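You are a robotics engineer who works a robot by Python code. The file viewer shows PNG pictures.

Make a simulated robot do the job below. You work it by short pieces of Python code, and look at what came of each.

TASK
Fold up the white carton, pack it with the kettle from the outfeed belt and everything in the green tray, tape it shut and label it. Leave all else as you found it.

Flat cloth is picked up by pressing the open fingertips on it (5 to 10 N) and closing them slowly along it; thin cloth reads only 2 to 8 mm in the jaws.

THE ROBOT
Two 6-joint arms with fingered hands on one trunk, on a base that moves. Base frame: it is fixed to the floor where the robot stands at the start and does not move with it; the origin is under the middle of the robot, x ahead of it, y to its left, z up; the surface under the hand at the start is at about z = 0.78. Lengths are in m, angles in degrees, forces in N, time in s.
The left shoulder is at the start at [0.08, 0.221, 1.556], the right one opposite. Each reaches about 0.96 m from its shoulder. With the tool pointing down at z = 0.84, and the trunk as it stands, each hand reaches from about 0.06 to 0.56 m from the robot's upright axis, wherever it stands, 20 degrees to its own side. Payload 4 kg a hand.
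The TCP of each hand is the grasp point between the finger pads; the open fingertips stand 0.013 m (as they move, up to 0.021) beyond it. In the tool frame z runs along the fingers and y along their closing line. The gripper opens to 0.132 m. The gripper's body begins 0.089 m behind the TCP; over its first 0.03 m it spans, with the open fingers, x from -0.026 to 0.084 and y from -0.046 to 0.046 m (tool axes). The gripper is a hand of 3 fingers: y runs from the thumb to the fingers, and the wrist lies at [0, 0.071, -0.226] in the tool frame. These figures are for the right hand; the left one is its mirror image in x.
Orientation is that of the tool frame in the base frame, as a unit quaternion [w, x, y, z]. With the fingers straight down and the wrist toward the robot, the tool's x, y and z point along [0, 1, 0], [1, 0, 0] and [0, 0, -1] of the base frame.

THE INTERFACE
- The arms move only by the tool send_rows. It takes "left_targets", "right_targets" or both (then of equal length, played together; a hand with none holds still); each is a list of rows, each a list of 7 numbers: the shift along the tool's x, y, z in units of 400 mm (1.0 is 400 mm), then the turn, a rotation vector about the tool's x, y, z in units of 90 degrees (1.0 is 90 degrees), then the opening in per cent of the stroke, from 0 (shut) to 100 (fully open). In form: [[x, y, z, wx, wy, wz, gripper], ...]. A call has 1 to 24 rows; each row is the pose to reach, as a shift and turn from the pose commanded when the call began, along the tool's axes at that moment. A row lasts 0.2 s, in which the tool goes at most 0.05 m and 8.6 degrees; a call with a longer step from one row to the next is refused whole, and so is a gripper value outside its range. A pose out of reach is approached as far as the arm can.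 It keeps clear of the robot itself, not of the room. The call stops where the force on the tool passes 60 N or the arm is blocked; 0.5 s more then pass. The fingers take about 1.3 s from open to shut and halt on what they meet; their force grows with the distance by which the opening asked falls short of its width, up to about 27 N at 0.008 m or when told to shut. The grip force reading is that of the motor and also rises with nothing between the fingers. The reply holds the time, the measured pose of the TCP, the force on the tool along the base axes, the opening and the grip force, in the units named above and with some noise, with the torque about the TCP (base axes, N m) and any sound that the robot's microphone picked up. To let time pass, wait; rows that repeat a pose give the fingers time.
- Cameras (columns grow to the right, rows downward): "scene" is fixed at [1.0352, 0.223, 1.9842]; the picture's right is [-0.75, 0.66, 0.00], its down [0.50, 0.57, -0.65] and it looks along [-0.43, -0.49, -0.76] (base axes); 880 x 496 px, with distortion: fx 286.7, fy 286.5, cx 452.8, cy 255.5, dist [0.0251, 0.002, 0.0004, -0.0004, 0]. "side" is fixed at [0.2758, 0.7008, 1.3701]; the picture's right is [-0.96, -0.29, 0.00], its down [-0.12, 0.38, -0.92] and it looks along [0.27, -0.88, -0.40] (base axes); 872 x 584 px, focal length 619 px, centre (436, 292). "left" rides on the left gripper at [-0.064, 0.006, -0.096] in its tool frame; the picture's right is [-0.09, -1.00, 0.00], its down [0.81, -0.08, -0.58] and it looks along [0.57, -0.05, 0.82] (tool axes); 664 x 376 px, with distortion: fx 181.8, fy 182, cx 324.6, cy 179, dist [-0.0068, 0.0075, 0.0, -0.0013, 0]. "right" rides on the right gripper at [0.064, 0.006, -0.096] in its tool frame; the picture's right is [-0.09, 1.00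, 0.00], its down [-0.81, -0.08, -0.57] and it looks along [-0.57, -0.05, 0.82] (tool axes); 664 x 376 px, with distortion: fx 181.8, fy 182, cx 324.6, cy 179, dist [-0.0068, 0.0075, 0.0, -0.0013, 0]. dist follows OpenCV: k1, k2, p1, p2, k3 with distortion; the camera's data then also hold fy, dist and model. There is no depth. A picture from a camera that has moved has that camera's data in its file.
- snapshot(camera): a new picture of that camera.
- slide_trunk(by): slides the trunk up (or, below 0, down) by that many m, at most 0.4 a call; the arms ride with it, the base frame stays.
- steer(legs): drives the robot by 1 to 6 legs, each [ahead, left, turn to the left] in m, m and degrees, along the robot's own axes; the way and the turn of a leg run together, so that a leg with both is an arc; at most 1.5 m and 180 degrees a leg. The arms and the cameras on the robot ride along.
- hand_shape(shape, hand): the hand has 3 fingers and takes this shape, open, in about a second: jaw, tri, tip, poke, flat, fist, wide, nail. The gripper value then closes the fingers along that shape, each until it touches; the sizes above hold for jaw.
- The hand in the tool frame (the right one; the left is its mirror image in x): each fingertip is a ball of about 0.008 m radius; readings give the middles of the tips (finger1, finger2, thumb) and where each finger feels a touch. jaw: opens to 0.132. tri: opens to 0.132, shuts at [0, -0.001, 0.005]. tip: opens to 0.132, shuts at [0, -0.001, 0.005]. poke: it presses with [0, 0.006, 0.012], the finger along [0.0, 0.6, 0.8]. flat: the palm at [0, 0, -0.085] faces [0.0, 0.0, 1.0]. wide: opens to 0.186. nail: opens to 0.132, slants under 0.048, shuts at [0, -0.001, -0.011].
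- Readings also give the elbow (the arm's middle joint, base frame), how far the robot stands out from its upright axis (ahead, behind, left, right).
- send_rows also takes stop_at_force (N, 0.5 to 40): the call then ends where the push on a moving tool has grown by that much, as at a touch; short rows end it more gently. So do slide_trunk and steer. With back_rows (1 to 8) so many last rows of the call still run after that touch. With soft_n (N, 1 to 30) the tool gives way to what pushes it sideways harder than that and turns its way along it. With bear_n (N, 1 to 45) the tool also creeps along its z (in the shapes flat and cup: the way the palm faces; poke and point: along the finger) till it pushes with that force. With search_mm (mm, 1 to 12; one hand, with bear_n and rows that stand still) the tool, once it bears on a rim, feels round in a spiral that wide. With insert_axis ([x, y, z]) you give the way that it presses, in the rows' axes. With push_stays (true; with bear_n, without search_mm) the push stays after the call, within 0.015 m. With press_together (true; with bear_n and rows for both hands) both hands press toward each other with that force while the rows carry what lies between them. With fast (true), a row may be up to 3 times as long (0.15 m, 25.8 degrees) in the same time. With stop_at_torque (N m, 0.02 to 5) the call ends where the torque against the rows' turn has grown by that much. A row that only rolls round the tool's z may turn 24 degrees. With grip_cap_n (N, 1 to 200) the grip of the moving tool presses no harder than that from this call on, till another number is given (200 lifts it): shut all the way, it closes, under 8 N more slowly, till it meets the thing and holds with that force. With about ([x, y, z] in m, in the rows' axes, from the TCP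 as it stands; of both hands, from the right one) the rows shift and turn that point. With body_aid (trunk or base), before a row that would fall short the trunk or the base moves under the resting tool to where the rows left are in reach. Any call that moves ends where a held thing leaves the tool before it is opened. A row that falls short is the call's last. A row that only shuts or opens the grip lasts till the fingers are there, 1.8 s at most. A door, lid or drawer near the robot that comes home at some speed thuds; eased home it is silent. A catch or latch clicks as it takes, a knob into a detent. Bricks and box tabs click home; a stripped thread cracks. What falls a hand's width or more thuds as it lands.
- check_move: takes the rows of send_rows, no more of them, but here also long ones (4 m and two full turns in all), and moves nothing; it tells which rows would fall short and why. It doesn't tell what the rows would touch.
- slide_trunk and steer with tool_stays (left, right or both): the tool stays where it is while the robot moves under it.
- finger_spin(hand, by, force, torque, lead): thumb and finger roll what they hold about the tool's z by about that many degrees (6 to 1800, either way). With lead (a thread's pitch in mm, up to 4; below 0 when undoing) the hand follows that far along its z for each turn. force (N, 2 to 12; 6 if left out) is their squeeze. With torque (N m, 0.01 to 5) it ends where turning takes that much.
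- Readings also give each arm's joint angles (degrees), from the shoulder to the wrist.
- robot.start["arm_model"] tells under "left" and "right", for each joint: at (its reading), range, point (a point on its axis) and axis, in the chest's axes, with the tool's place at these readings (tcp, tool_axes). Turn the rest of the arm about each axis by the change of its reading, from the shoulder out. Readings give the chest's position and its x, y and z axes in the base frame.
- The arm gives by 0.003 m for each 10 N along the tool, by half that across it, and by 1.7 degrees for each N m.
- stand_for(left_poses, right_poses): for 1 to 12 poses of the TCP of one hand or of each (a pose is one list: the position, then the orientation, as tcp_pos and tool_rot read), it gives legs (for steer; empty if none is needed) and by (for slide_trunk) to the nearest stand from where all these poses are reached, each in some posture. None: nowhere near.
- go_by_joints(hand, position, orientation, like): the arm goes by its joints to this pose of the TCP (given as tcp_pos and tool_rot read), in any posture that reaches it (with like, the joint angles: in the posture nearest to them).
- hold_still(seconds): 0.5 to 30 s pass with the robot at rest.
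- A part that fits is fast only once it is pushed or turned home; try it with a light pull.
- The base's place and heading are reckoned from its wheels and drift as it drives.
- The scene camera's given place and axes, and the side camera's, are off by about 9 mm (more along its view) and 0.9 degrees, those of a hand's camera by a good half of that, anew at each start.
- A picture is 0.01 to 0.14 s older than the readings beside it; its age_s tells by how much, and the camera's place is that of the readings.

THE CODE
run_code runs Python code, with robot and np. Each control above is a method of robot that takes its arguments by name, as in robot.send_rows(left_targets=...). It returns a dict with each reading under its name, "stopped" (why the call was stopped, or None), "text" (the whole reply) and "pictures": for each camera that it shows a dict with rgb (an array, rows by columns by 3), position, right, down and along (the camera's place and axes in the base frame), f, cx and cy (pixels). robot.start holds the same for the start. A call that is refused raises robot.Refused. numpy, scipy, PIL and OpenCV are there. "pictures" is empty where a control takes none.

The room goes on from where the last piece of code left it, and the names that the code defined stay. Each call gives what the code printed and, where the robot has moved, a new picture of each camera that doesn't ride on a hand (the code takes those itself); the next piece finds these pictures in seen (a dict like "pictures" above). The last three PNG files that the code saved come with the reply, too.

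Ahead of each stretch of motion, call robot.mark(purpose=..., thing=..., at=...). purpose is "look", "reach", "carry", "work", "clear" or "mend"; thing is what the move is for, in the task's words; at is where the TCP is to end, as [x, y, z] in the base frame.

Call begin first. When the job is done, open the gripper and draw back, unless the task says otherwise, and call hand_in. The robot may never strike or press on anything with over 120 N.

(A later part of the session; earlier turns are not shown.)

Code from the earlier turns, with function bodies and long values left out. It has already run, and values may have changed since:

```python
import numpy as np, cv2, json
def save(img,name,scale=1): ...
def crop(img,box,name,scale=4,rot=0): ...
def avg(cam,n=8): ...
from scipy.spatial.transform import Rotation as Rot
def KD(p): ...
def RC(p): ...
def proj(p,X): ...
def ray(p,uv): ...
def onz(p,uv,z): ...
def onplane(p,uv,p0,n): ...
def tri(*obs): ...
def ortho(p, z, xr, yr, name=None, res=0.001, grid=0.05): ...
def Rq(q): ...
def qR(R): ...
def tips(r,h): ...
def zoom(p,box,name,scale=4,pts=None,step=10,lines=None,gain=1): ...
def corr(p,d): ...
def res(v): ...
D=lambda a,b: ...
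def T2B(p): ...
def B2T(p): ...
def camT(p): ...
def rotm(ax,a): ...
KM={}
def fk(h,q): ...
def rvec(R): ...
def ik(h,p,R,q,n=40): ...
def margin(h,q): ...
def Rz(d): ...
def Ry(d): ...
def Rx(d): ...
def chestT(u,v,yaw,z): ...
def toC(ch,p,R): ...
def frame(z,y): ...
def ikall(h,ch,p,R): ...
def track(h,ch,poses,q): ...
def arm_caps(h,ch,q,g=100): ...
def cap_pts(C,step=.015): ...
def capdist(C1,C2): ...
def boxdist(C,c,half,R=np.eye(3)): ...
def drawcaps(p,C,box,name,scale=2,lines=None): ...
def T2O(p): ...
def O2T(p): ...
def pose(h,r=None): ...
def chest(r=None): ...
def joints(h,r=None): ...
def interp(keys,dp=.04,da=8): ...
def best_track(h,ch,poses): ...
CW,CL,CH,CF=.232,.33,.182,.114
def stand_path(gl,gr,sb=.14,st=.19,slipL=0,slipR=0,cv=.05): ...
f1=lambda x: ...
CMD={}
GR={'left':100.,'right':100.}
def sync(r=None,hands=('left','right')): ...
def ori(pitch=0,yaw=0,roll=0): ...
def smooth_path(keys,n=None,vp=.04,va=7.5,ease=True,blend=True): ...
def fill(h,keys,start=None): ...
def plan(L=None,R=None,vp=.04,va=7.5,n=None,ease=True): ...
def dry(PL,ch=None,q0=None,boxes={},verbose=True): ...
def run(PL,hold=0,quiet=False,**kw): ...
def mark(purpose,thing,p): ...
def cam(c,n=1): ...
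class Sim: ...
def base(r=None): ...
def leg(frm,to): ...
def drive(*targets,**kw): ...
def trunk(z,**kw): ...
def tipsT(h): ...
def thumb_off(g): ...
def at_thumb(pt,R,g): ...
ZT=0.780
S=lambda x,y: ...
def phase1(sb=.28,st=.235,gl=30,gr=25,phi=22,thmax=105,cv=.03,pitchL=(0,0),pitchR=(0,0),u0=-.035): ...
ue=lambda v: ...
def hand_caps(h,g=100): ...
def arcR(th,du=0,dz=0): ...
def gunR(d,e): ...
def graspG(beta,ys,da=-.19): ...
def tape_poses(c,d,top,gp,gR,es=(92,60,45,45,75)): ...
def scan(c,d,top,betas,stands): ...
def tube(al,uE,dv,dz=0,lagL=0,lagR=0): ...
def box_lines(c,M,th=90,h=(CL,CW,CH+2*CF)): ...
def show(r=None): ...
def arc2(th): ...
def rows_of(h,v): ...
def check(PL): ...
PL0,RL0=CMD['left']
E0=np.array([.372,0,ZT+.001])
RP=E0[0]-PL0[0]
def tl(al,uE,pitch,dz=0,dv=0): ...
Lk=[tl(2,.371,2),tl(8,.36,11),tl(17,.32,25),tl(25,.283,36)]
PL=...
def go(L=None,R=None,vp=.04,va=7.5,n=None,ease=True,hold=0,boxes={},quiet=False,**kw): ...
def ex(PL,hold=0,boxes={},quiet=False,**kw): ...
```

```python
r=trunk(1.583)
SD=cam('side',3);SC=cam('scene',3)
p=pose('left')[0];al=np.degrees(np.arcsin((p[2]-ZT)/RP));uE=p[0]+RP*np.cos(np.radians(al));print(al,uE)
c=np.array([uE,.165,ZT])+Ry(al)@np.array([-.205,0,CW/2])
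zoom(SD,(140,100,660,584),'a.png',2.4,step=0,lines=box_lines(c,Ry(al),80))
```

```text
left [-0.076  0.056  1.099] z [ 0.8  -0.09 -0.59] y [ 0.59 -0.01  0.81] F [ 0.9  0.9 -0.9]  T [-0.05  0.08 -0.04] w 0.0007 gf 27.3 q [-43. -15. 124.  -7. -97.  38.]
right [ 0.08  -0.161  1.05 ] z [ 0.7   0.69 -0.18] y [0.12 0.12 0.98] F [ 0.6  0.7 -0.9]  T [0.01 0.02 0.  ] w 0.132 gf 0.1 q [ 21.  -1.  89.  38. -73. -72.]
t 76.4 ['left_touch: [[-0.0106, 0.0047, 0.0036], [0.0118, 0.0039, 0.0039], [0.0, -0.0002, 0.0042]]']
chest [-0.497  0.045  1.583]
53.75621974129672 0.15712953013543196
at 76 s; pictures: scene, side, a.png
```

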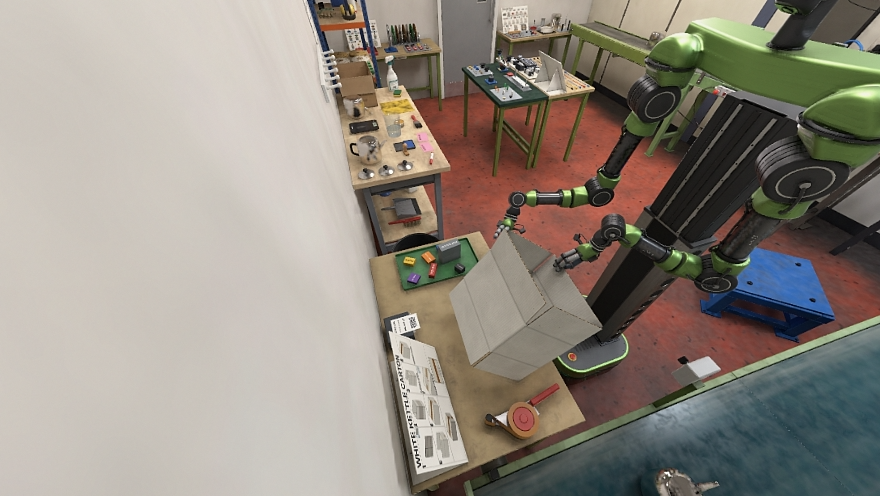

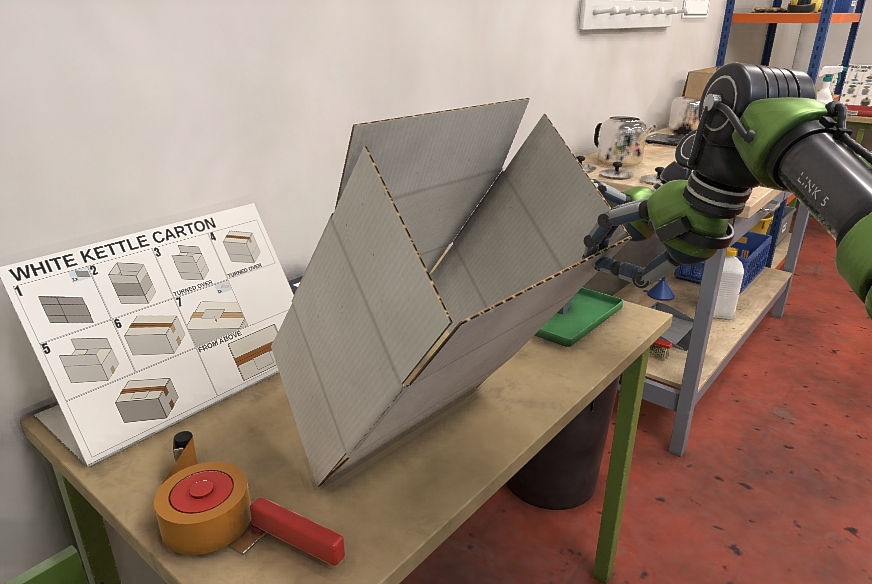

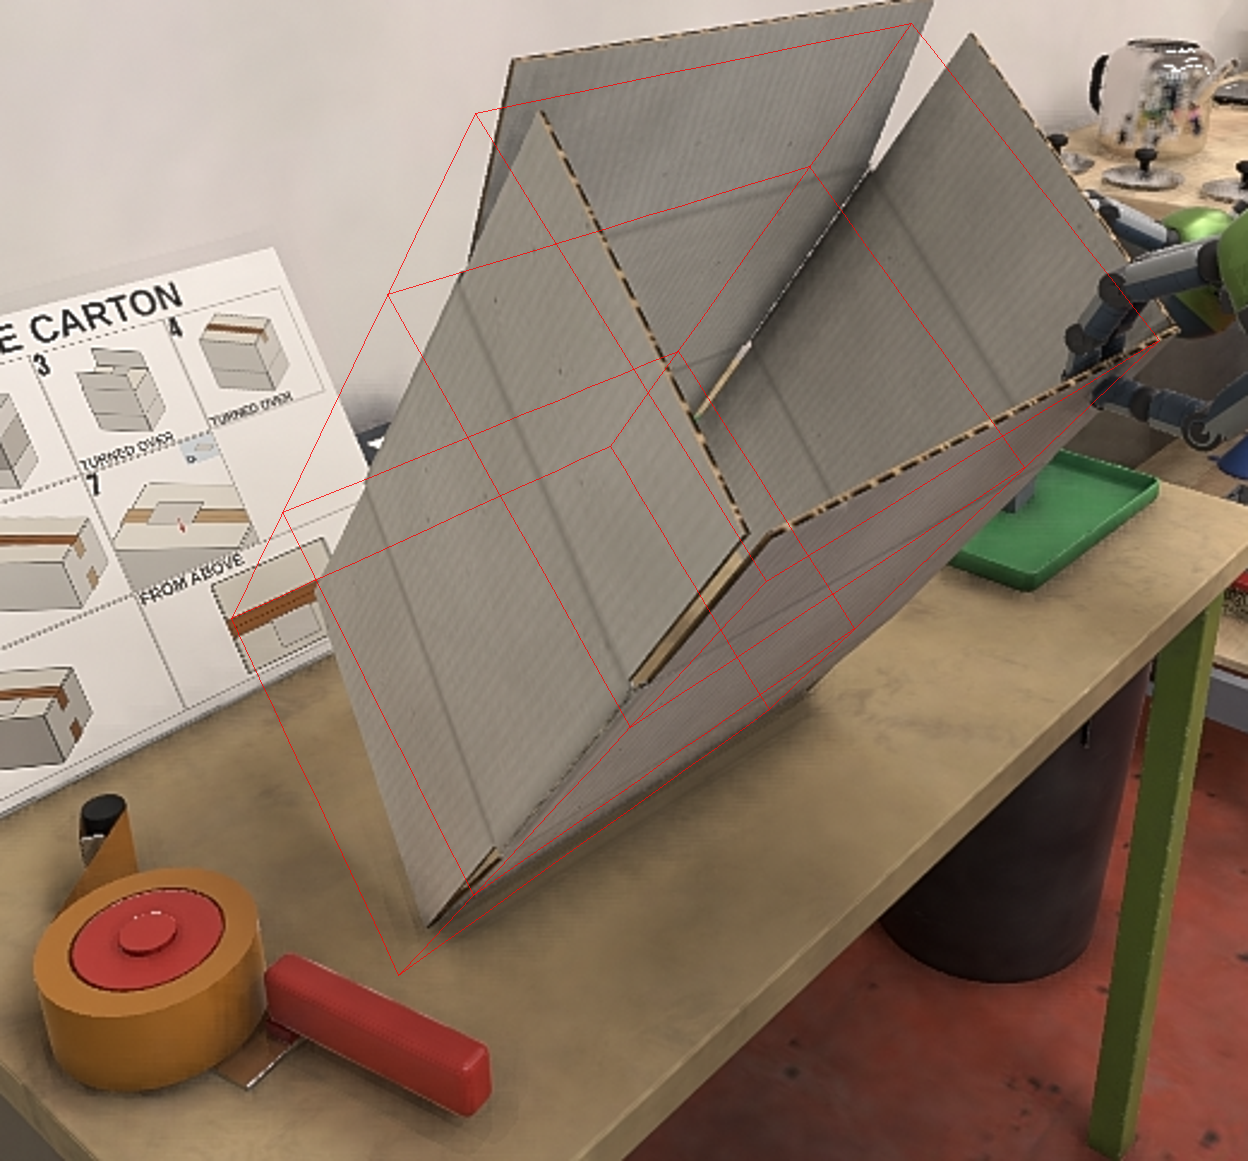

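```python
S=lambda x,y:(140+x/2.4-.5,100+y/2.4-.5)
eL=onz(SD,S(428,927),ZT);eR=onz(SD,S(810,690),ZT);print(eL,eR,np.linalg.norm(eL-eR),np.degrees(np.arctan2(-(eL-eR)[0],(eL-eR)[1])))
ax=(eL-eR)/np.linalg.norm(eL-eR);p,R=pose('left');d=p-eR;dp=d-ax*(d@ax);print(d@ax,np.linalg.norm(dp),np.degrees(np.arcsin(dp[2]/np.linalg.norm(dp))))
zoom(SC,(430,215,620,400),'a.png',6,step=10)
```

```text
[0.176 0.315 0.78 ] [ 0.152 -0.02   0.78 ] 0.33541788873656164 -4.069015073751265
0.05961034740926201 0.39489303305844126 53.75997421271153
at 76 s; pictures: a.png
```

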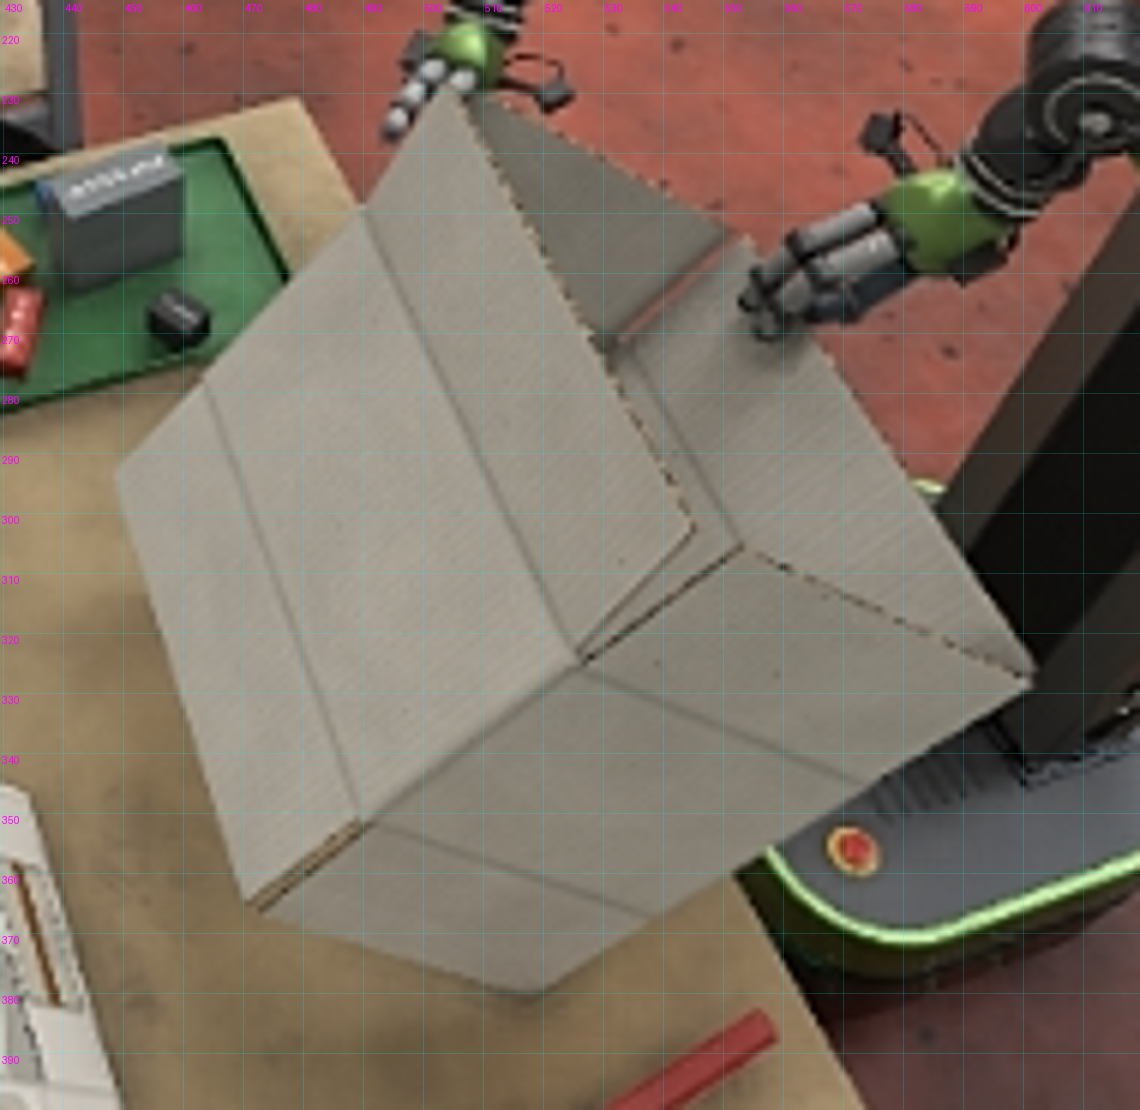

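```python
sync();p,R=CMD['left'];rows=[]
for al in (56,60,65,70,75,80,84,87,88.5):
    t=(al-53.8)/(88.5-53.8);M=Rot.from_rotvec(ax*np.radians(al-53.8)).as_matrix();Mh=Rot.from_rotvec(ax*np.radians(18*t)).as_matrix()
    rows.append((eR+M@(p-eR)+[0,0,.001*t],Mh@R,0))
r=ex({'left':rows},hold=3)
```

```text
left n 9 err 0.0292 margin [ 66.  55.  23. 159.   0. 137.] min|j6| 100 step 7 end [ -23.   29.   88.    5. -115.   22.]
  arms 0.158@4 {'table_l': (0.317, 0)}
Traceback (most recent call last):
  File "code48", line 6, in <module>
    r=ex({'left':rows},hold=3)
  File "code45", line 6, in ex
    if not t.startswith('every row is in reach'): raise RuntimeError(t)
                                                  ^^^^^^^^^^^^^^^^^^^^^
RuntimeError: left hand would fall short: row 5, 6, 7, 8, 9 (row 5: joint 5 at its end (1 is at the shoulder); short by 0.032 m and 3.0 degrees; no clear posture reaches the last pose from here; it does with the base 0.0 m ahead and 0.1 to the left; it does with the tool turned by [3.0, -13.0, 7.0] degrees about the base axes; with body_aid the robot looks for a place from which the rows are in reach)
left fingertips at the last pose, as now bent (base frame): [[0.488, -0.148, 1.178], [0.499, -0.126, 1.177], [0.482, -0.132, 1.171]]
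at 76 s; pictures: scene, side
```

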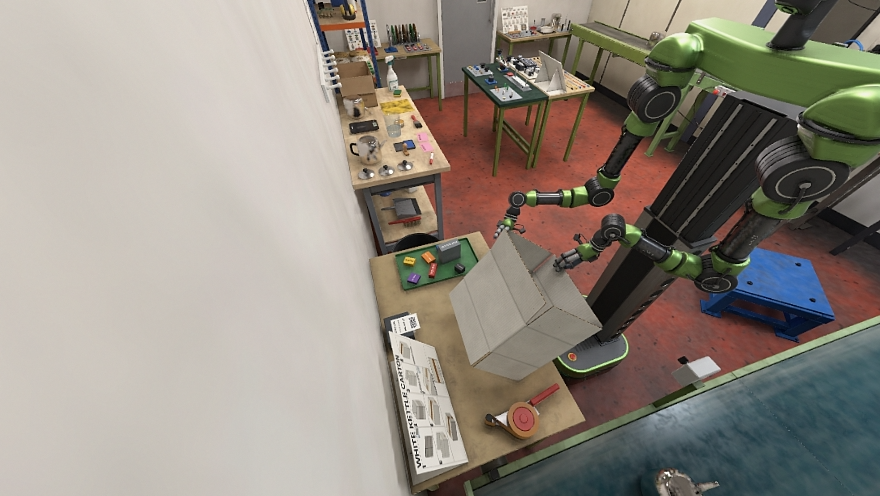

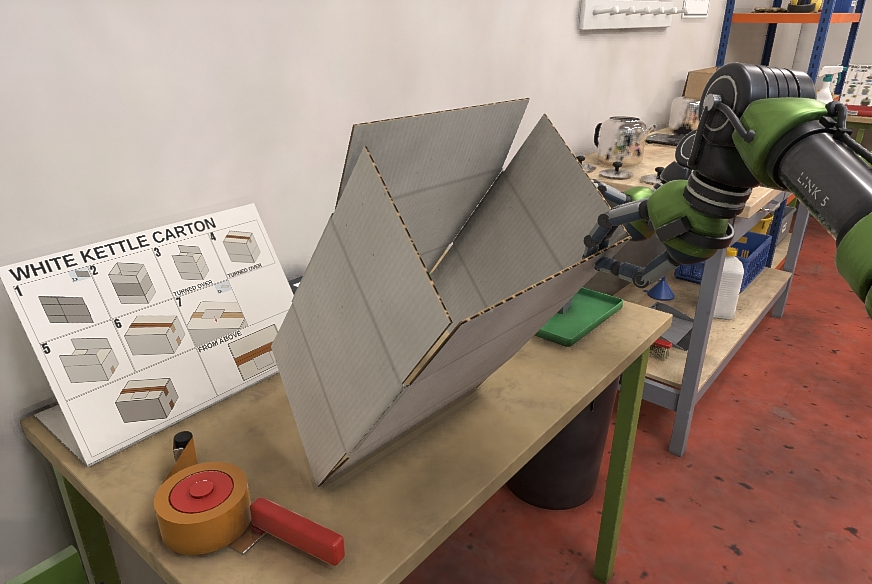

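```python
rows=[]
for al,pt,g in [(56,1,0),(60,2.5,0),(65,4,0),(70,5,0),(74,6,3),(78,6.5,6),(82,7,8),(85,7.5,8),(88,8,8),(90,8.5,8)]:
    t=(al-53.8)/(90-53.8);M=Rot.from_rotvec(ax*np.radians(al-53.8)).as_matrix();Mh=Rot.from_rotvec(ax*np.radians(pt)).as_matrix()
    rows.append((eR+M@(p-eR)+[-.0005*g,0,-.0006*g],Mh@R,g))
r=ex({'left':rows},hold=2)
```

```text
left n 10 err 0.0000 margin [ 66.  54.  23. 159.   2. 137.] min|j6| 100 step 6 end [ -24.   24.   93.    1. -111.   21.]
  arms 0.149@9 {'table_l': (0.317, 0)}
left [0.153 0.041 1.17 ] z [ 0.71 -0.08 -0.7 ] y [ 0.7  -0.01  0.71] F [-0.2  0.4  0.1] Fm [ 0.09 -0.06 -0.35] T [0.03 0.03 0.05] w 0.0111 gf 0.1 q [ -24.   24.   94.    1. -112.   21.]
right [ 0.08  -0.162  1.05 ] z [ 0.7   0.69 -0.18] y [0.13 0.12 0.98] F [0.  0.4 1.3] Fm [-0.12 -0.17  0.21] T [ 0.02  0.01 -0.01] w 0.132 gf 0.1 q [ 21.  -1.  90.  38. -73. -72.]
t 78.8 ['left_touch: [[-0.0116, 0.0104, 0.0], -, [-0.0006, -0.0054, 0.0079]]']
at 79 s; pictures: scene, side
```

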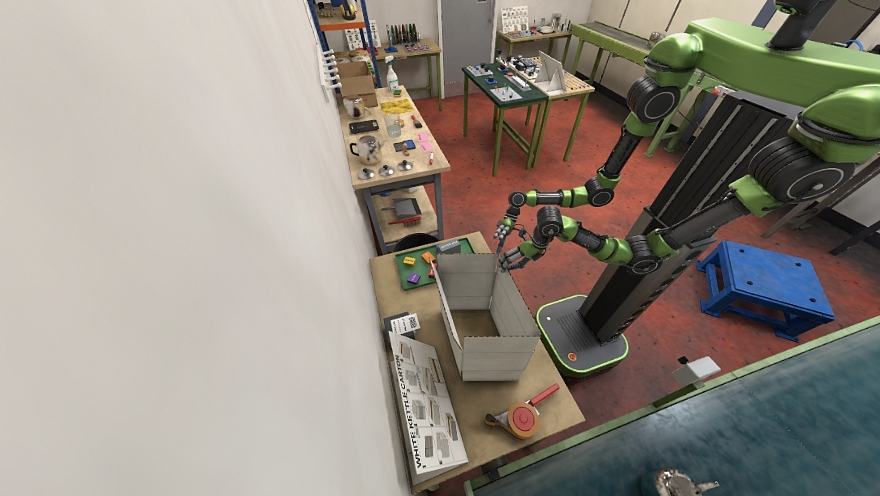

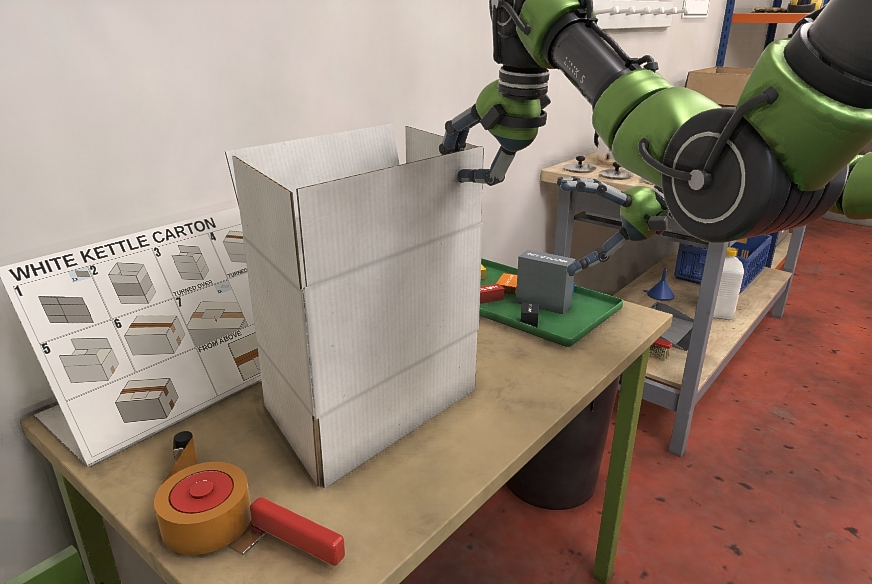

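```python
SD=cam('side',4);SC=cam('scene',6)
zoom(SD,(210,110,510,500),'a.png',3.6,step=20);zoom(SC,(420,240,560,395),'b.png',8,step=10)
```

```text
at 79 s; pictures: a.png, b.png
```

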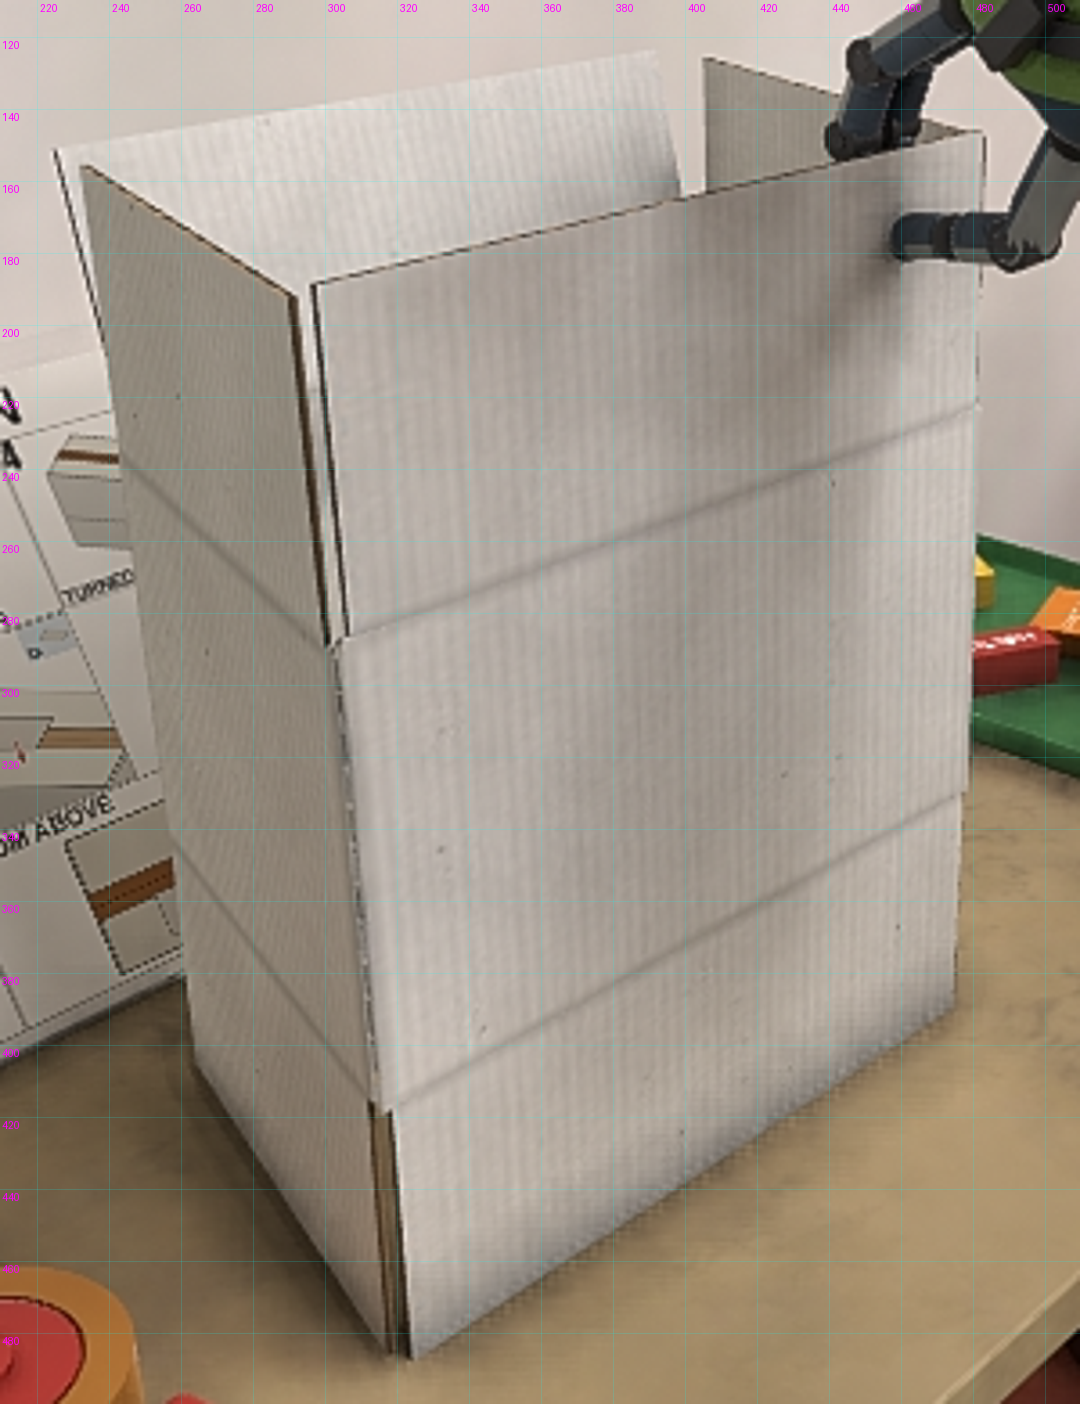

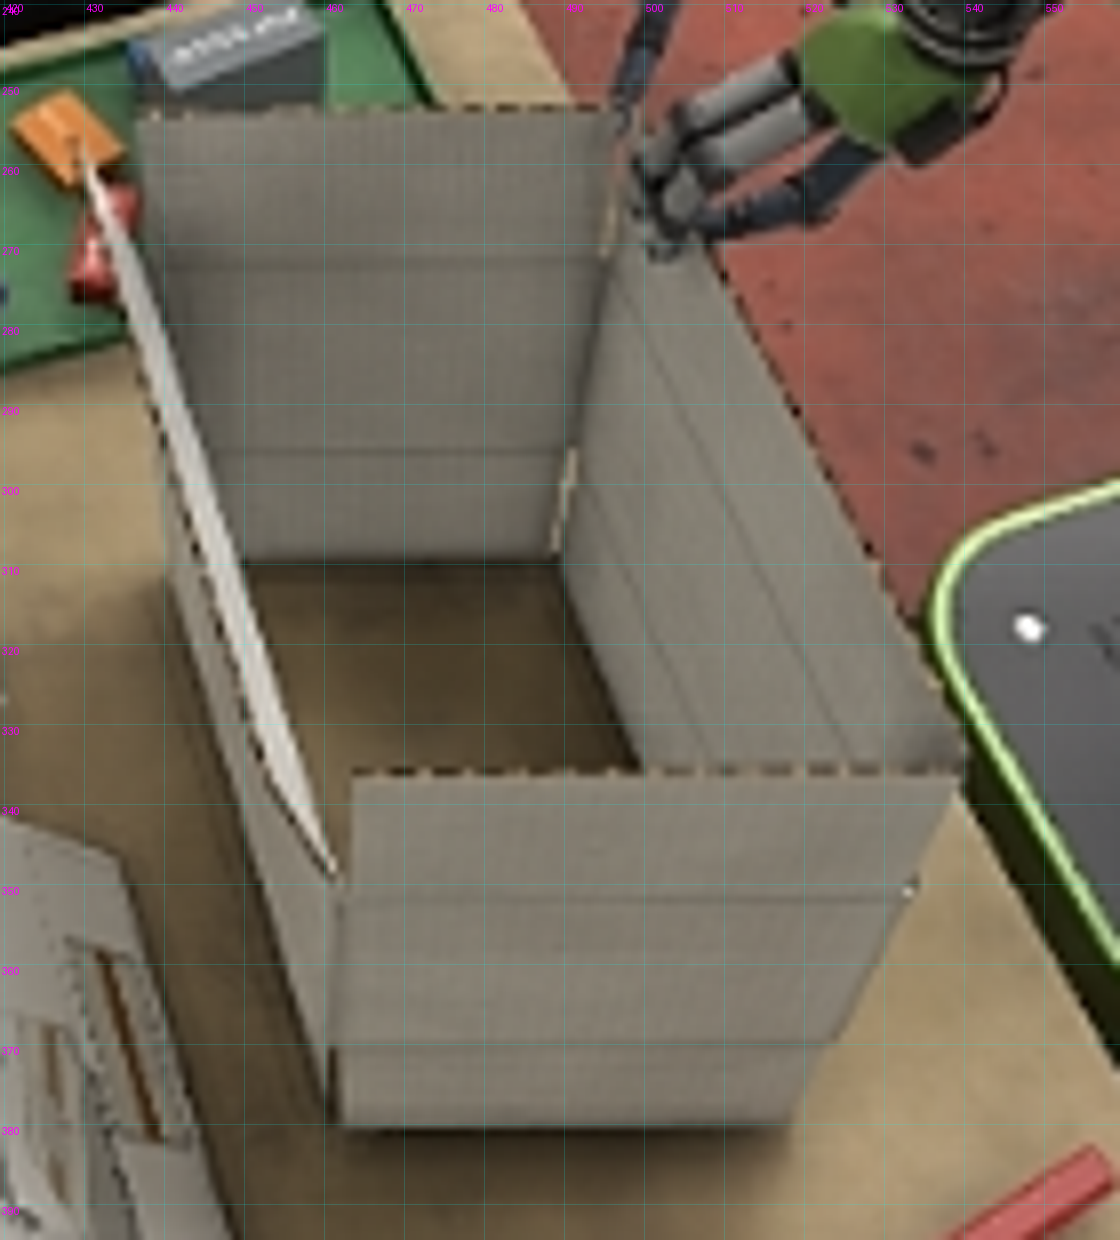

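```python
a=lambda x,y:(210+x/3.6-.5,110+y/3.6-.5);b=lambda x,y:(420+x/8-.5,240+y/8-.5)
for nm,s1,s2 in [('minorL far top',a(83,165),b(352,772)),('minorL near top',a(294,295),b(962,773)),('minorR far top',a(705,58),b(138,110)),('wall NL top',a(338,645),b(912,893)),('wall FL top',a(120,457),b(340,897)),('foot FL',a(195,1062),b(340,1127)),('foot NL',a(390,1352),b(788,1125)),('major far L',a(56,150),b(268,785)),('major far R',a(655,50),b(75,140))]:
    print(nm,*tri((SD,s1),(SC,s2)))
print('wall NR top',onz(SD,a(980,407),1.076),'foot NR',onz(SD,a(953,1010),ZT),'NL',onz(SD,a(412,1358),ZT),'near flap top',onz(SD,a(314,286),1.19),onz(SD,a(985,133),1.19))
print(tipsT('left'))
```

```text
minorL far top [0.384 0.246 1.188] [0.0011, 0.0011]
minorL near top [0.172 0.316 1.19 ] [0.0001, 0.0001]
minorR far top [ 0.369 -0.088  1.188] [0.0015, 0.0015]
wall NL top [0.167 0.316 1.077] [0.0007, 0.0007]
wall FL top [0.386 0.245 1.071] [0.0008, 0.0008]
foot FL [0.383 0.249 0.785] [0.0007, 0.0007]
foot NL [0.171 0.318 0.786] [0.0001, 0.0001]
major far L [0.414 0.239 1.188] [0.0004, 0.0004]
major far R [ 0.4   -0.083  1.187] [0.0009, 0.0009]
wall NR top [ 0.153 -0.017  1.076] foot NR [ 0.15  -0.009  0.78 ] NL [0.168 0.311 0.78 ] near flap top [0.177 0.305 1.19 ] [ 0.156 -0.017  1.19 ]
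[[0.166 0.028 1.177]
 [0.168 0.052 1.177]
 [0.148 0.041 1.161]]
at 79 s; pictures: none, as the robot has not moved
```

```python
def d2(a): return np.array([np.cos(np.radians(a)),np.sin(np.radians(a)),0])
def sq(c,phi,th,gap=0,z=.985,sl=.074,sr=.085):
    c=np.array([c[0],c[1],z]);e=d2(phi);n=d2(phi+90);w=d2(phi+180-th)*(CL+.003)/2
    RL=ori(-4,-58);RR=ori(-3,58)
    pl=c+w-e*sl+n*(.008+gap)-RL[:,2]*.004;pr=c-w+e*sr-n*(.008+gap)-RR[:,2]*.004
    return (pl,RL,100),(pr,RR,100)
c0=(.2695,.114)
l0,r0_=sq(c0,-18,74.5,.025);print(l0[0],r0_[0])
DZ=1.583-1.37;up=np.array([0,0,DZ])
sync();p,R=CMD['left']
Lk=[(p+[0,0,.004],None,30),(p-.05*R[:,2]+[0,0,.012],ori(38,-8),50),((.07,.2,1.22),ori(20,-30),80),((.12,.34,1.21),ori(3,-52),100),(l0[0]+up,l0[1],100)]
Rk=[((.2,-.16,1.13),ori(5,55)),(r0_[0]+up,r0_[1],100)]
TUBE=(np.array([.27,.114,.985]),np.array([.11,.167,.205]),Rz(-10))
s=Sim(chest());s.go('reach',Lk,Rk,boxes=dict(tube=TUBE));s.ch=(s.ch[0]-up,s.ch[1])
def sqpath(ss): return [sq(np.array(c0)+(np.array([.185,.07])-c0)*min(1,t*1.2),-18+18*min(1,t*1.5),74.5+55.5*t) for t in ss]
P=sqpath(np.linspace(0,1,8));s.go('squeeze',[x[0] for x in P],[x[1] for x in P])
P=[sq((.17,.06),0,t) for t in (120,105,90)];s.go('back',[x[0] for x in P],[x[1] for x in P])
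```

```text
[0.214 0.338 0.985] [ 0.331 -0.113  0.985]
-- reach
left n 15 err 0.0001 margin [ 76.  64.  21. 110.   1.  85.] min|j6| 87 step 12 end [ 28.  33.  57.  54. -87. -87.]
right n 15 err 0.0002 margin [ 86.  66.  15. 107.  36.  79.] min|j6| 63 step 11 end [ 12.  55.  17.  57. -63. -93.]
  arms 0.144@1 {'table_l': (0.336, 14), 'table_r': (0.194, 0), 'tube_l': (-0.017, 0), 'tube_r': (0.03, 14)}
-- squeeze
left n 7 err 0.0002 margin [ 80.  88.  58. 110.  28.  86.] min|j6| 80 step 5 end [ 15.  24.  71.  52. -80. -75.]
right n 7 err 0.0007 margin [ 95.  67.  10. 106.  35.  78.] min|j6| 61 step 26 end [ 11.  14.  88.  49. -80. -68.]
  arms 0.250@6 {'table_l': (0.123, 4), 'table_r': (0.123, 6)}
-- back
left n 5 err 0.0002 margin [ 84.  73.  51. 111.  25.  97.] min|j6| 81 step 7 end [ 23.   7.  95.  53. -90. -75.]
right n 5 err 0.0000 margin [ 93.  81.  60. 113.  33.  95.] min|j6| 77 step 8 end [ 14.  31.  62.  51. -77. -77.]
  arms 0.262@0 {'table_l': (0.123, 4), 'table_r': (0.123, 0)}
at 79 s; pictures: none, as the robot has not moved
```

```python
DZ=1.583-1.35;up=np.array([0,0,DZ])
Lk=[(p-.012*R[:,2]+[0,0,.004],None,35),(p-.06*R[:,2]+[0,0,.012],ori(38,-8),50),((.06,.2,1.23),ori(20,-30),80),((.12,.365,1.22),ori(3,-52),100),(l0[0]+up,l0[1],100)]
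Rk=[((.2,-.16,1.14),ori(5,55)),(r0_[0]+up,r0_[1],100)]
PL=plan(Lk,Rk);PL['left']=[(p+[0,0,.002],R,25)]+[(a,b,max(g,30)) for a,b,g in PL['left']];PL['right']=[CMD['right']+(100,)]+PL['right']
mark('reach','white carton',l0[0])
r=ex(PL,quiet=True)
r=trunk(1.35)
SC=cam('scene',4);zoom(SC,(400,220,600,410),'b.png',6,step=10)
```

```text
Traceback (most recent call last):
  File "code53", line 7, in <module>
    r=ex(PL,quiet=True)
  File "code45", line 6, in ex
    if not t.startswith('every row is in reach'): raise RuntimeError(t)
                                                  ^^^^^^^^^^^^^^^^^^^^^
RuntimeError: left hand would fall short: row 5 (row 5: joint 5 at its end (1 is at the shoulder); short by 0.021 m and 3.0 degrees; another posture of the arm reaches the last pose; with body_aid the robot looks for a place from which the rows are in reach)
left fingertips at the last pose, as now bent (base frame): [[0.65, 0.109, 1.232], [0.673, 0.113, 1.232], [0.662, 0.111, 1.207]]
right fingertips at the last pose, as now bent (base frame): [[0.589, -0.336, 1.292], [0.603, -0.355, 1.292], [0.602, -0.342, 1.143]]
at 79 s; pictures: scene, side
```

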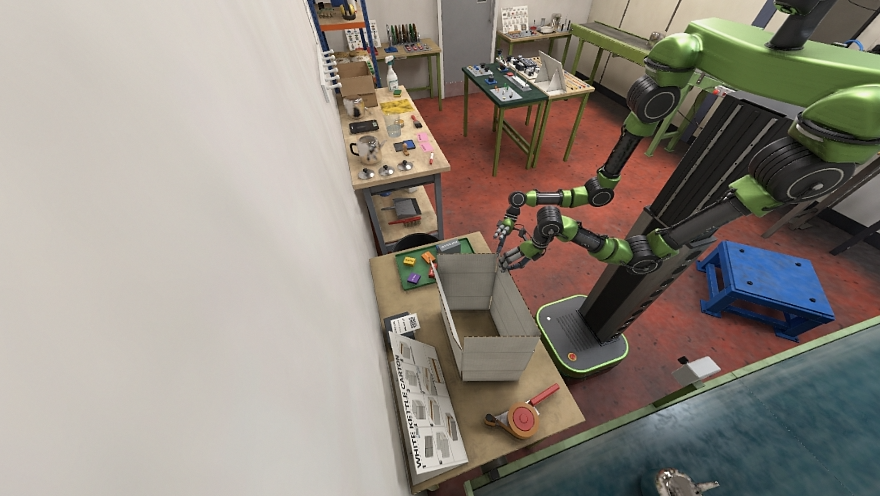

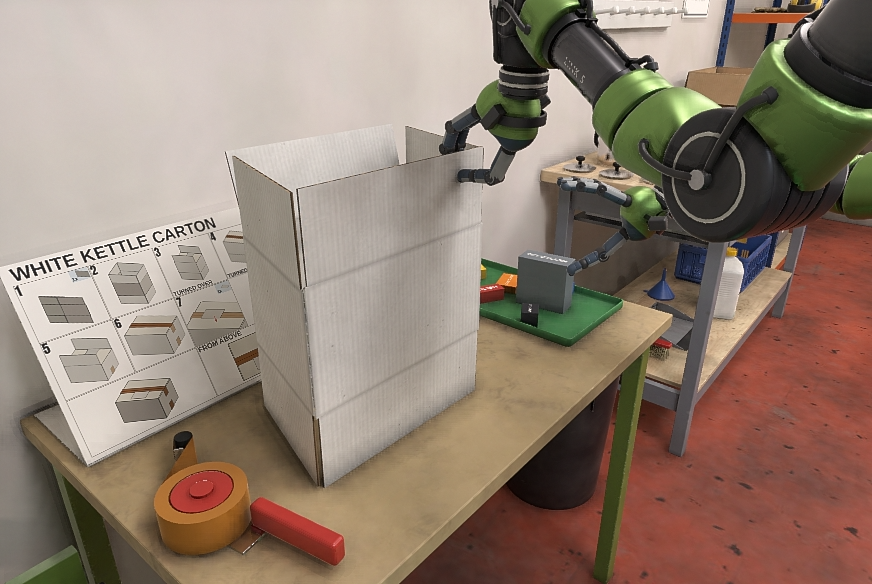

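```python
Lk=[(p+[0,0,.005],ori(38,-6),45),(p+[-.04,.01,.012],ori(27,-10),60),((.06,.2,1.21),ori(14,-30),80),((.12,.365,1.218),ori(3,-52),100),(l0[0]+up,l0[1],100)]
PL=plan(Lk,Rk);PL['left']=[(p+[0,0,.001],R,25)]+[(a,b,max(g,40)) for a,b,g in PL['left']];PL['right']=[CMD['right']+(100,)]+PL['right']
r=ex(PL,quiet=True)
r=trunk(1.35)
SC=cam('scene',4);zoom(SC,(400,220,600,410),'b.png',6,step=10)
```

```text
left [0.214 0.338 0.987] z [ 0.53 -0.84  0.08] y [-0.04  0.07  1.  ] F [ 0.2 -0.  -0.2]  T [ 0.   -0.01 -0.01] w 0.1319 gf 0.1 q [ 28.  32.  63.  54. -89. -84.]
right [ 0.33  -0.113  0.987] z [0.53 0.85 0.05] y [-0.03 -0.04  1.  ] F [-1.3  1.1 -0.1]  T [-0.01 -0.    0.04] w 0.132 gf 0.0 q [ 12.  48.  35.  53. -70. -84.]
t 87.7 []
chest [-0.495  0.045  1.351]
at 88 s; pictures: scene, side, b.png
```

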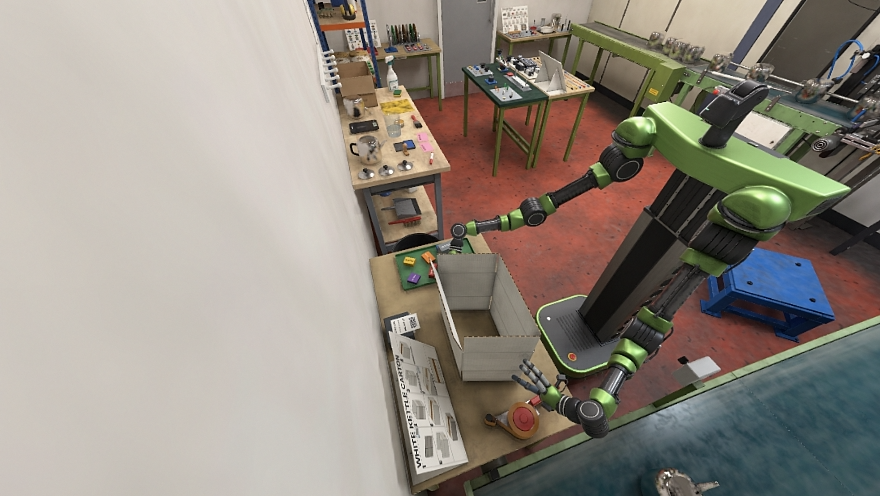

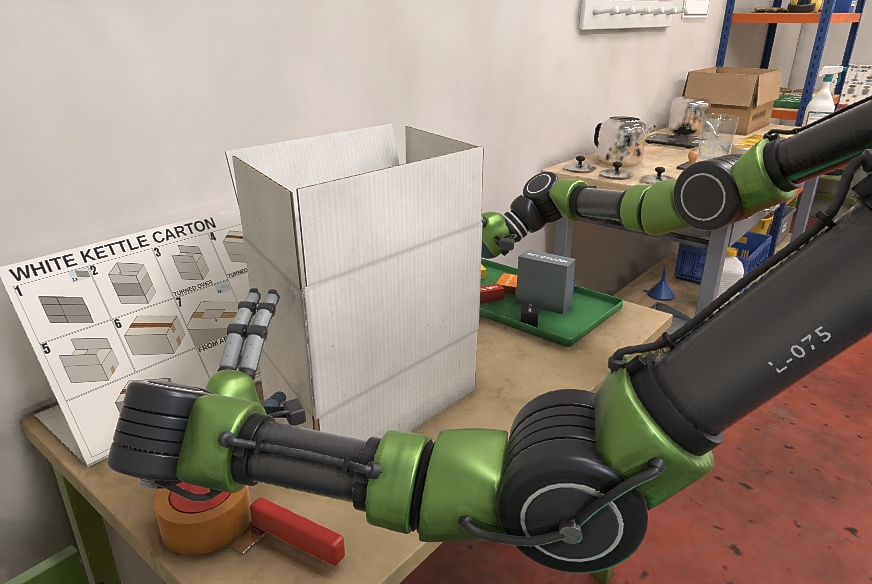

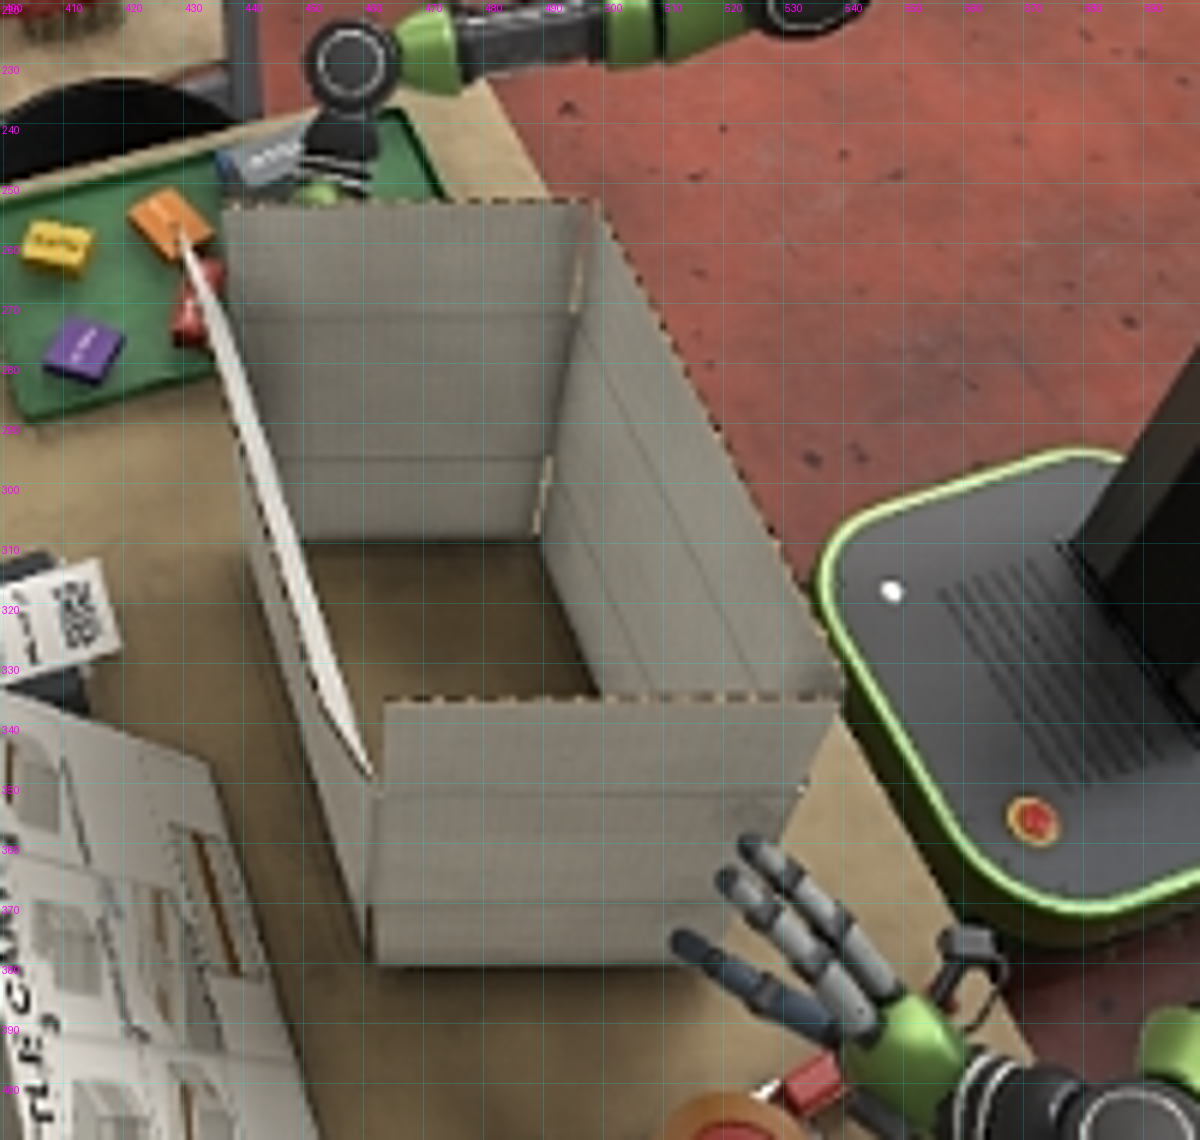

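```python
P=[sq(c0,-18,74.5,.015),sq(c0,-18,74.5,.004)]+sqpath([.04,.12,.21,.3,.38])
mark('work','white carton',sqpath([1])[0][0][0])
r=ex({'left':[x[0] for x in P],'right':[x[1] for x in P]},hold=3)
def stand_lines(c,phi,th,zs=(ZT,ZT+CF,ZT+CF+CH,ZT+2*CF+CH)):
    e=d2(phi)*CW/2;w=d2(phi+180-th)*CL/2;C=[np.array([c[0],c[1],0])+x for x in (w-e,w+e,-w+e,-w-e)];out=[]
    for i in range(4):
        out.append((C[i]+[0,0,zs[0]],C[i]+[0,0,zs[-1]]))
        for z in zs: out.append((C[i]+[0,0,z],C[(i+1)%4]+[0,0,z]))
    return out
t=.38;SC=cam('scene',4);zoom(SC,(400,200,600,410),'b.png',5,step=0,lines=stand_lines(np.array(c0)+(np.array([.185,.07])-c0)*min(1,t*1.2),-18+18*min(1,t*1.5),74.5+55.5*t))
```

```text
left n 7 err 0.0002 margin [ 80.  91.  61. 110.  26.  89.] min|j6| 88 step 2 end [ 23.  25.  74.  53. -88. -78.]
right n 7 err 0.0002 margin [ 96.  72.  25. 110.  39.  86.] min|j6| 66 step 9 end [ 11.  34.  60.  50. -76. -74.]
  arms 0.332@6 {'table_l': (0.123, 0), 'table_r': (0.123, 6)}
left [0.195 0.28  0.983] z [ 0.53 -0.85  0.06] y [-0.03  0.05  1.  ] F [-0.6  2.7  0.4] Fm [-0.02  1.94  0.11] T [0.22 0.   0.01] w 0.1306 gf 0.1 q [ 23.  24.  76.  52. -88. -77.]
right [ 0.272 -0.093  0.984] z [0.53 0.85 0.05] y [-0.03 -0.04  1.  ] F [ 0.5 -2.   0.8] Fm [ 0.18 -2.83  0.42] T [-0.15 -0.05  0.  ] w 0.132 gf 0.0 q [ 11.  32.  62.  50. -76. -74.]
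t 89.8 ['left_touch: [-, -, [-0.0055, -0.0811, 0.0098]]', 'right_touch: [-, -, [0.0046, -0.0803, 0.0098]]']
at 90 s; pictures: scene, side, b.png
```

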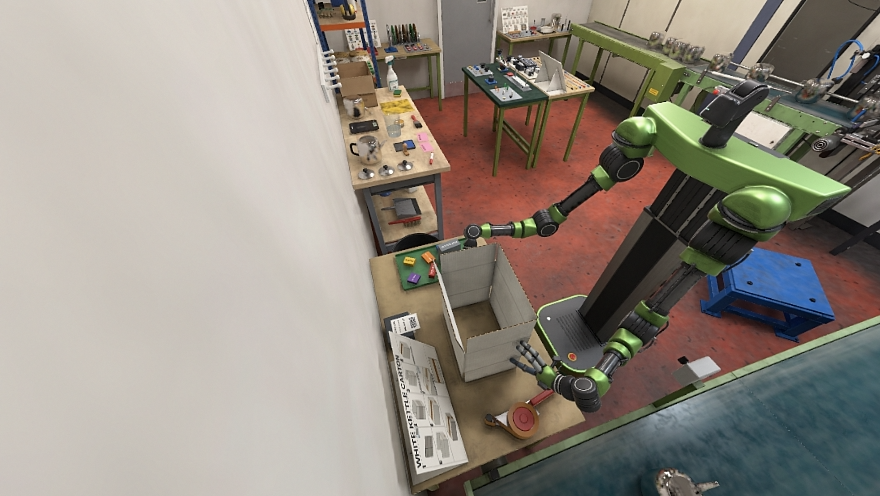

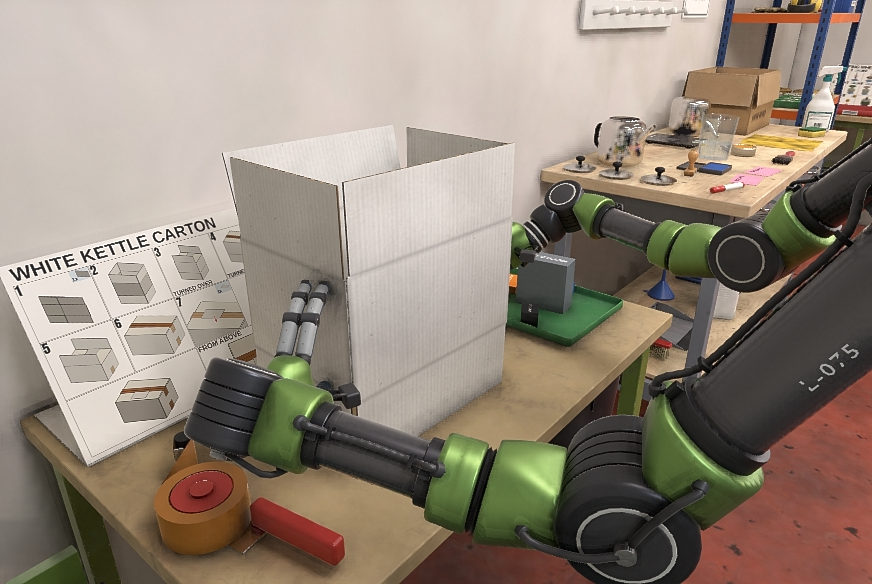

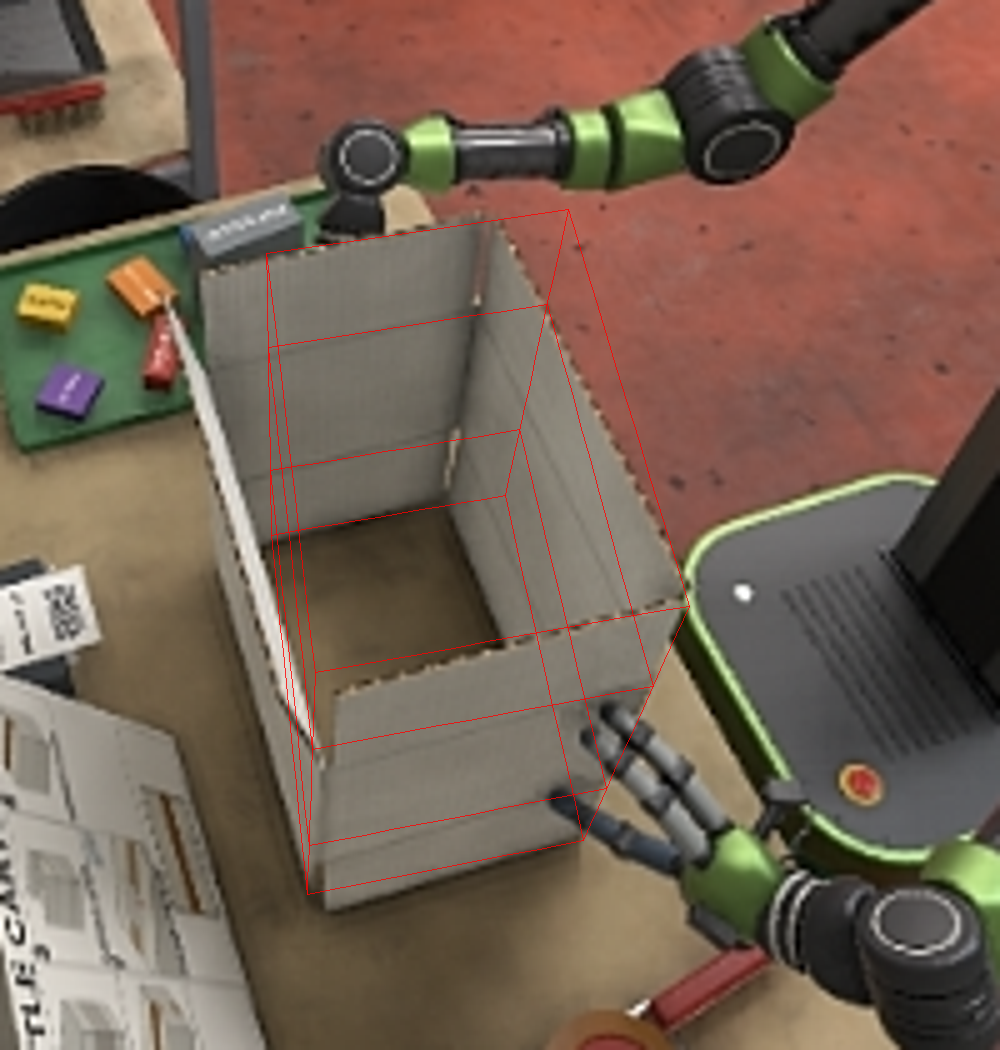

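```python
sync();pl,Rl=CMD['left'];pr,Rr=CMD['right']
mark('mend','white carton',pl+[-.01,.05,.23])
r=go([(pl+[-.005,.05,0],None,70)],[(pr+[-.005,-.05,0],None,70)],vp=.025,quiet=True)
r=trunk(1.583)
SD=cam('side',4);SC=cam('scene',6)
zoom(SD,(200,100,540,500),'a.png',3.4,step=20);zoom(SC,(420,230,560,395),'b.png',8,step=10)
```

```text
left [0.194 0.289 1.215] z [ 0.53 -0.85  0.06] y [-0.03  0.05  1.  ] F [-0.5  0.2 -0.5]  T [ 0.01  0.01 -0.03] w 0.0986 gf 0.1 q [ 24.  24.  75.  53. -89. -78.]
right [ 0.271 -0.103  1.216] z [0.53 0.85 0.06] y [-0.03 -0.05  1.  ] F [-0.4  0.5  0.8]  T [0.   0.   0.02] w 0.0973 gf 0.1 q [ 12.  33.  62.  51. -77. -74.]
t 94.4 []
chest [-0.494  0.046  1.581]
at 94 s; pictures: scene, side, a.png, b.png
```

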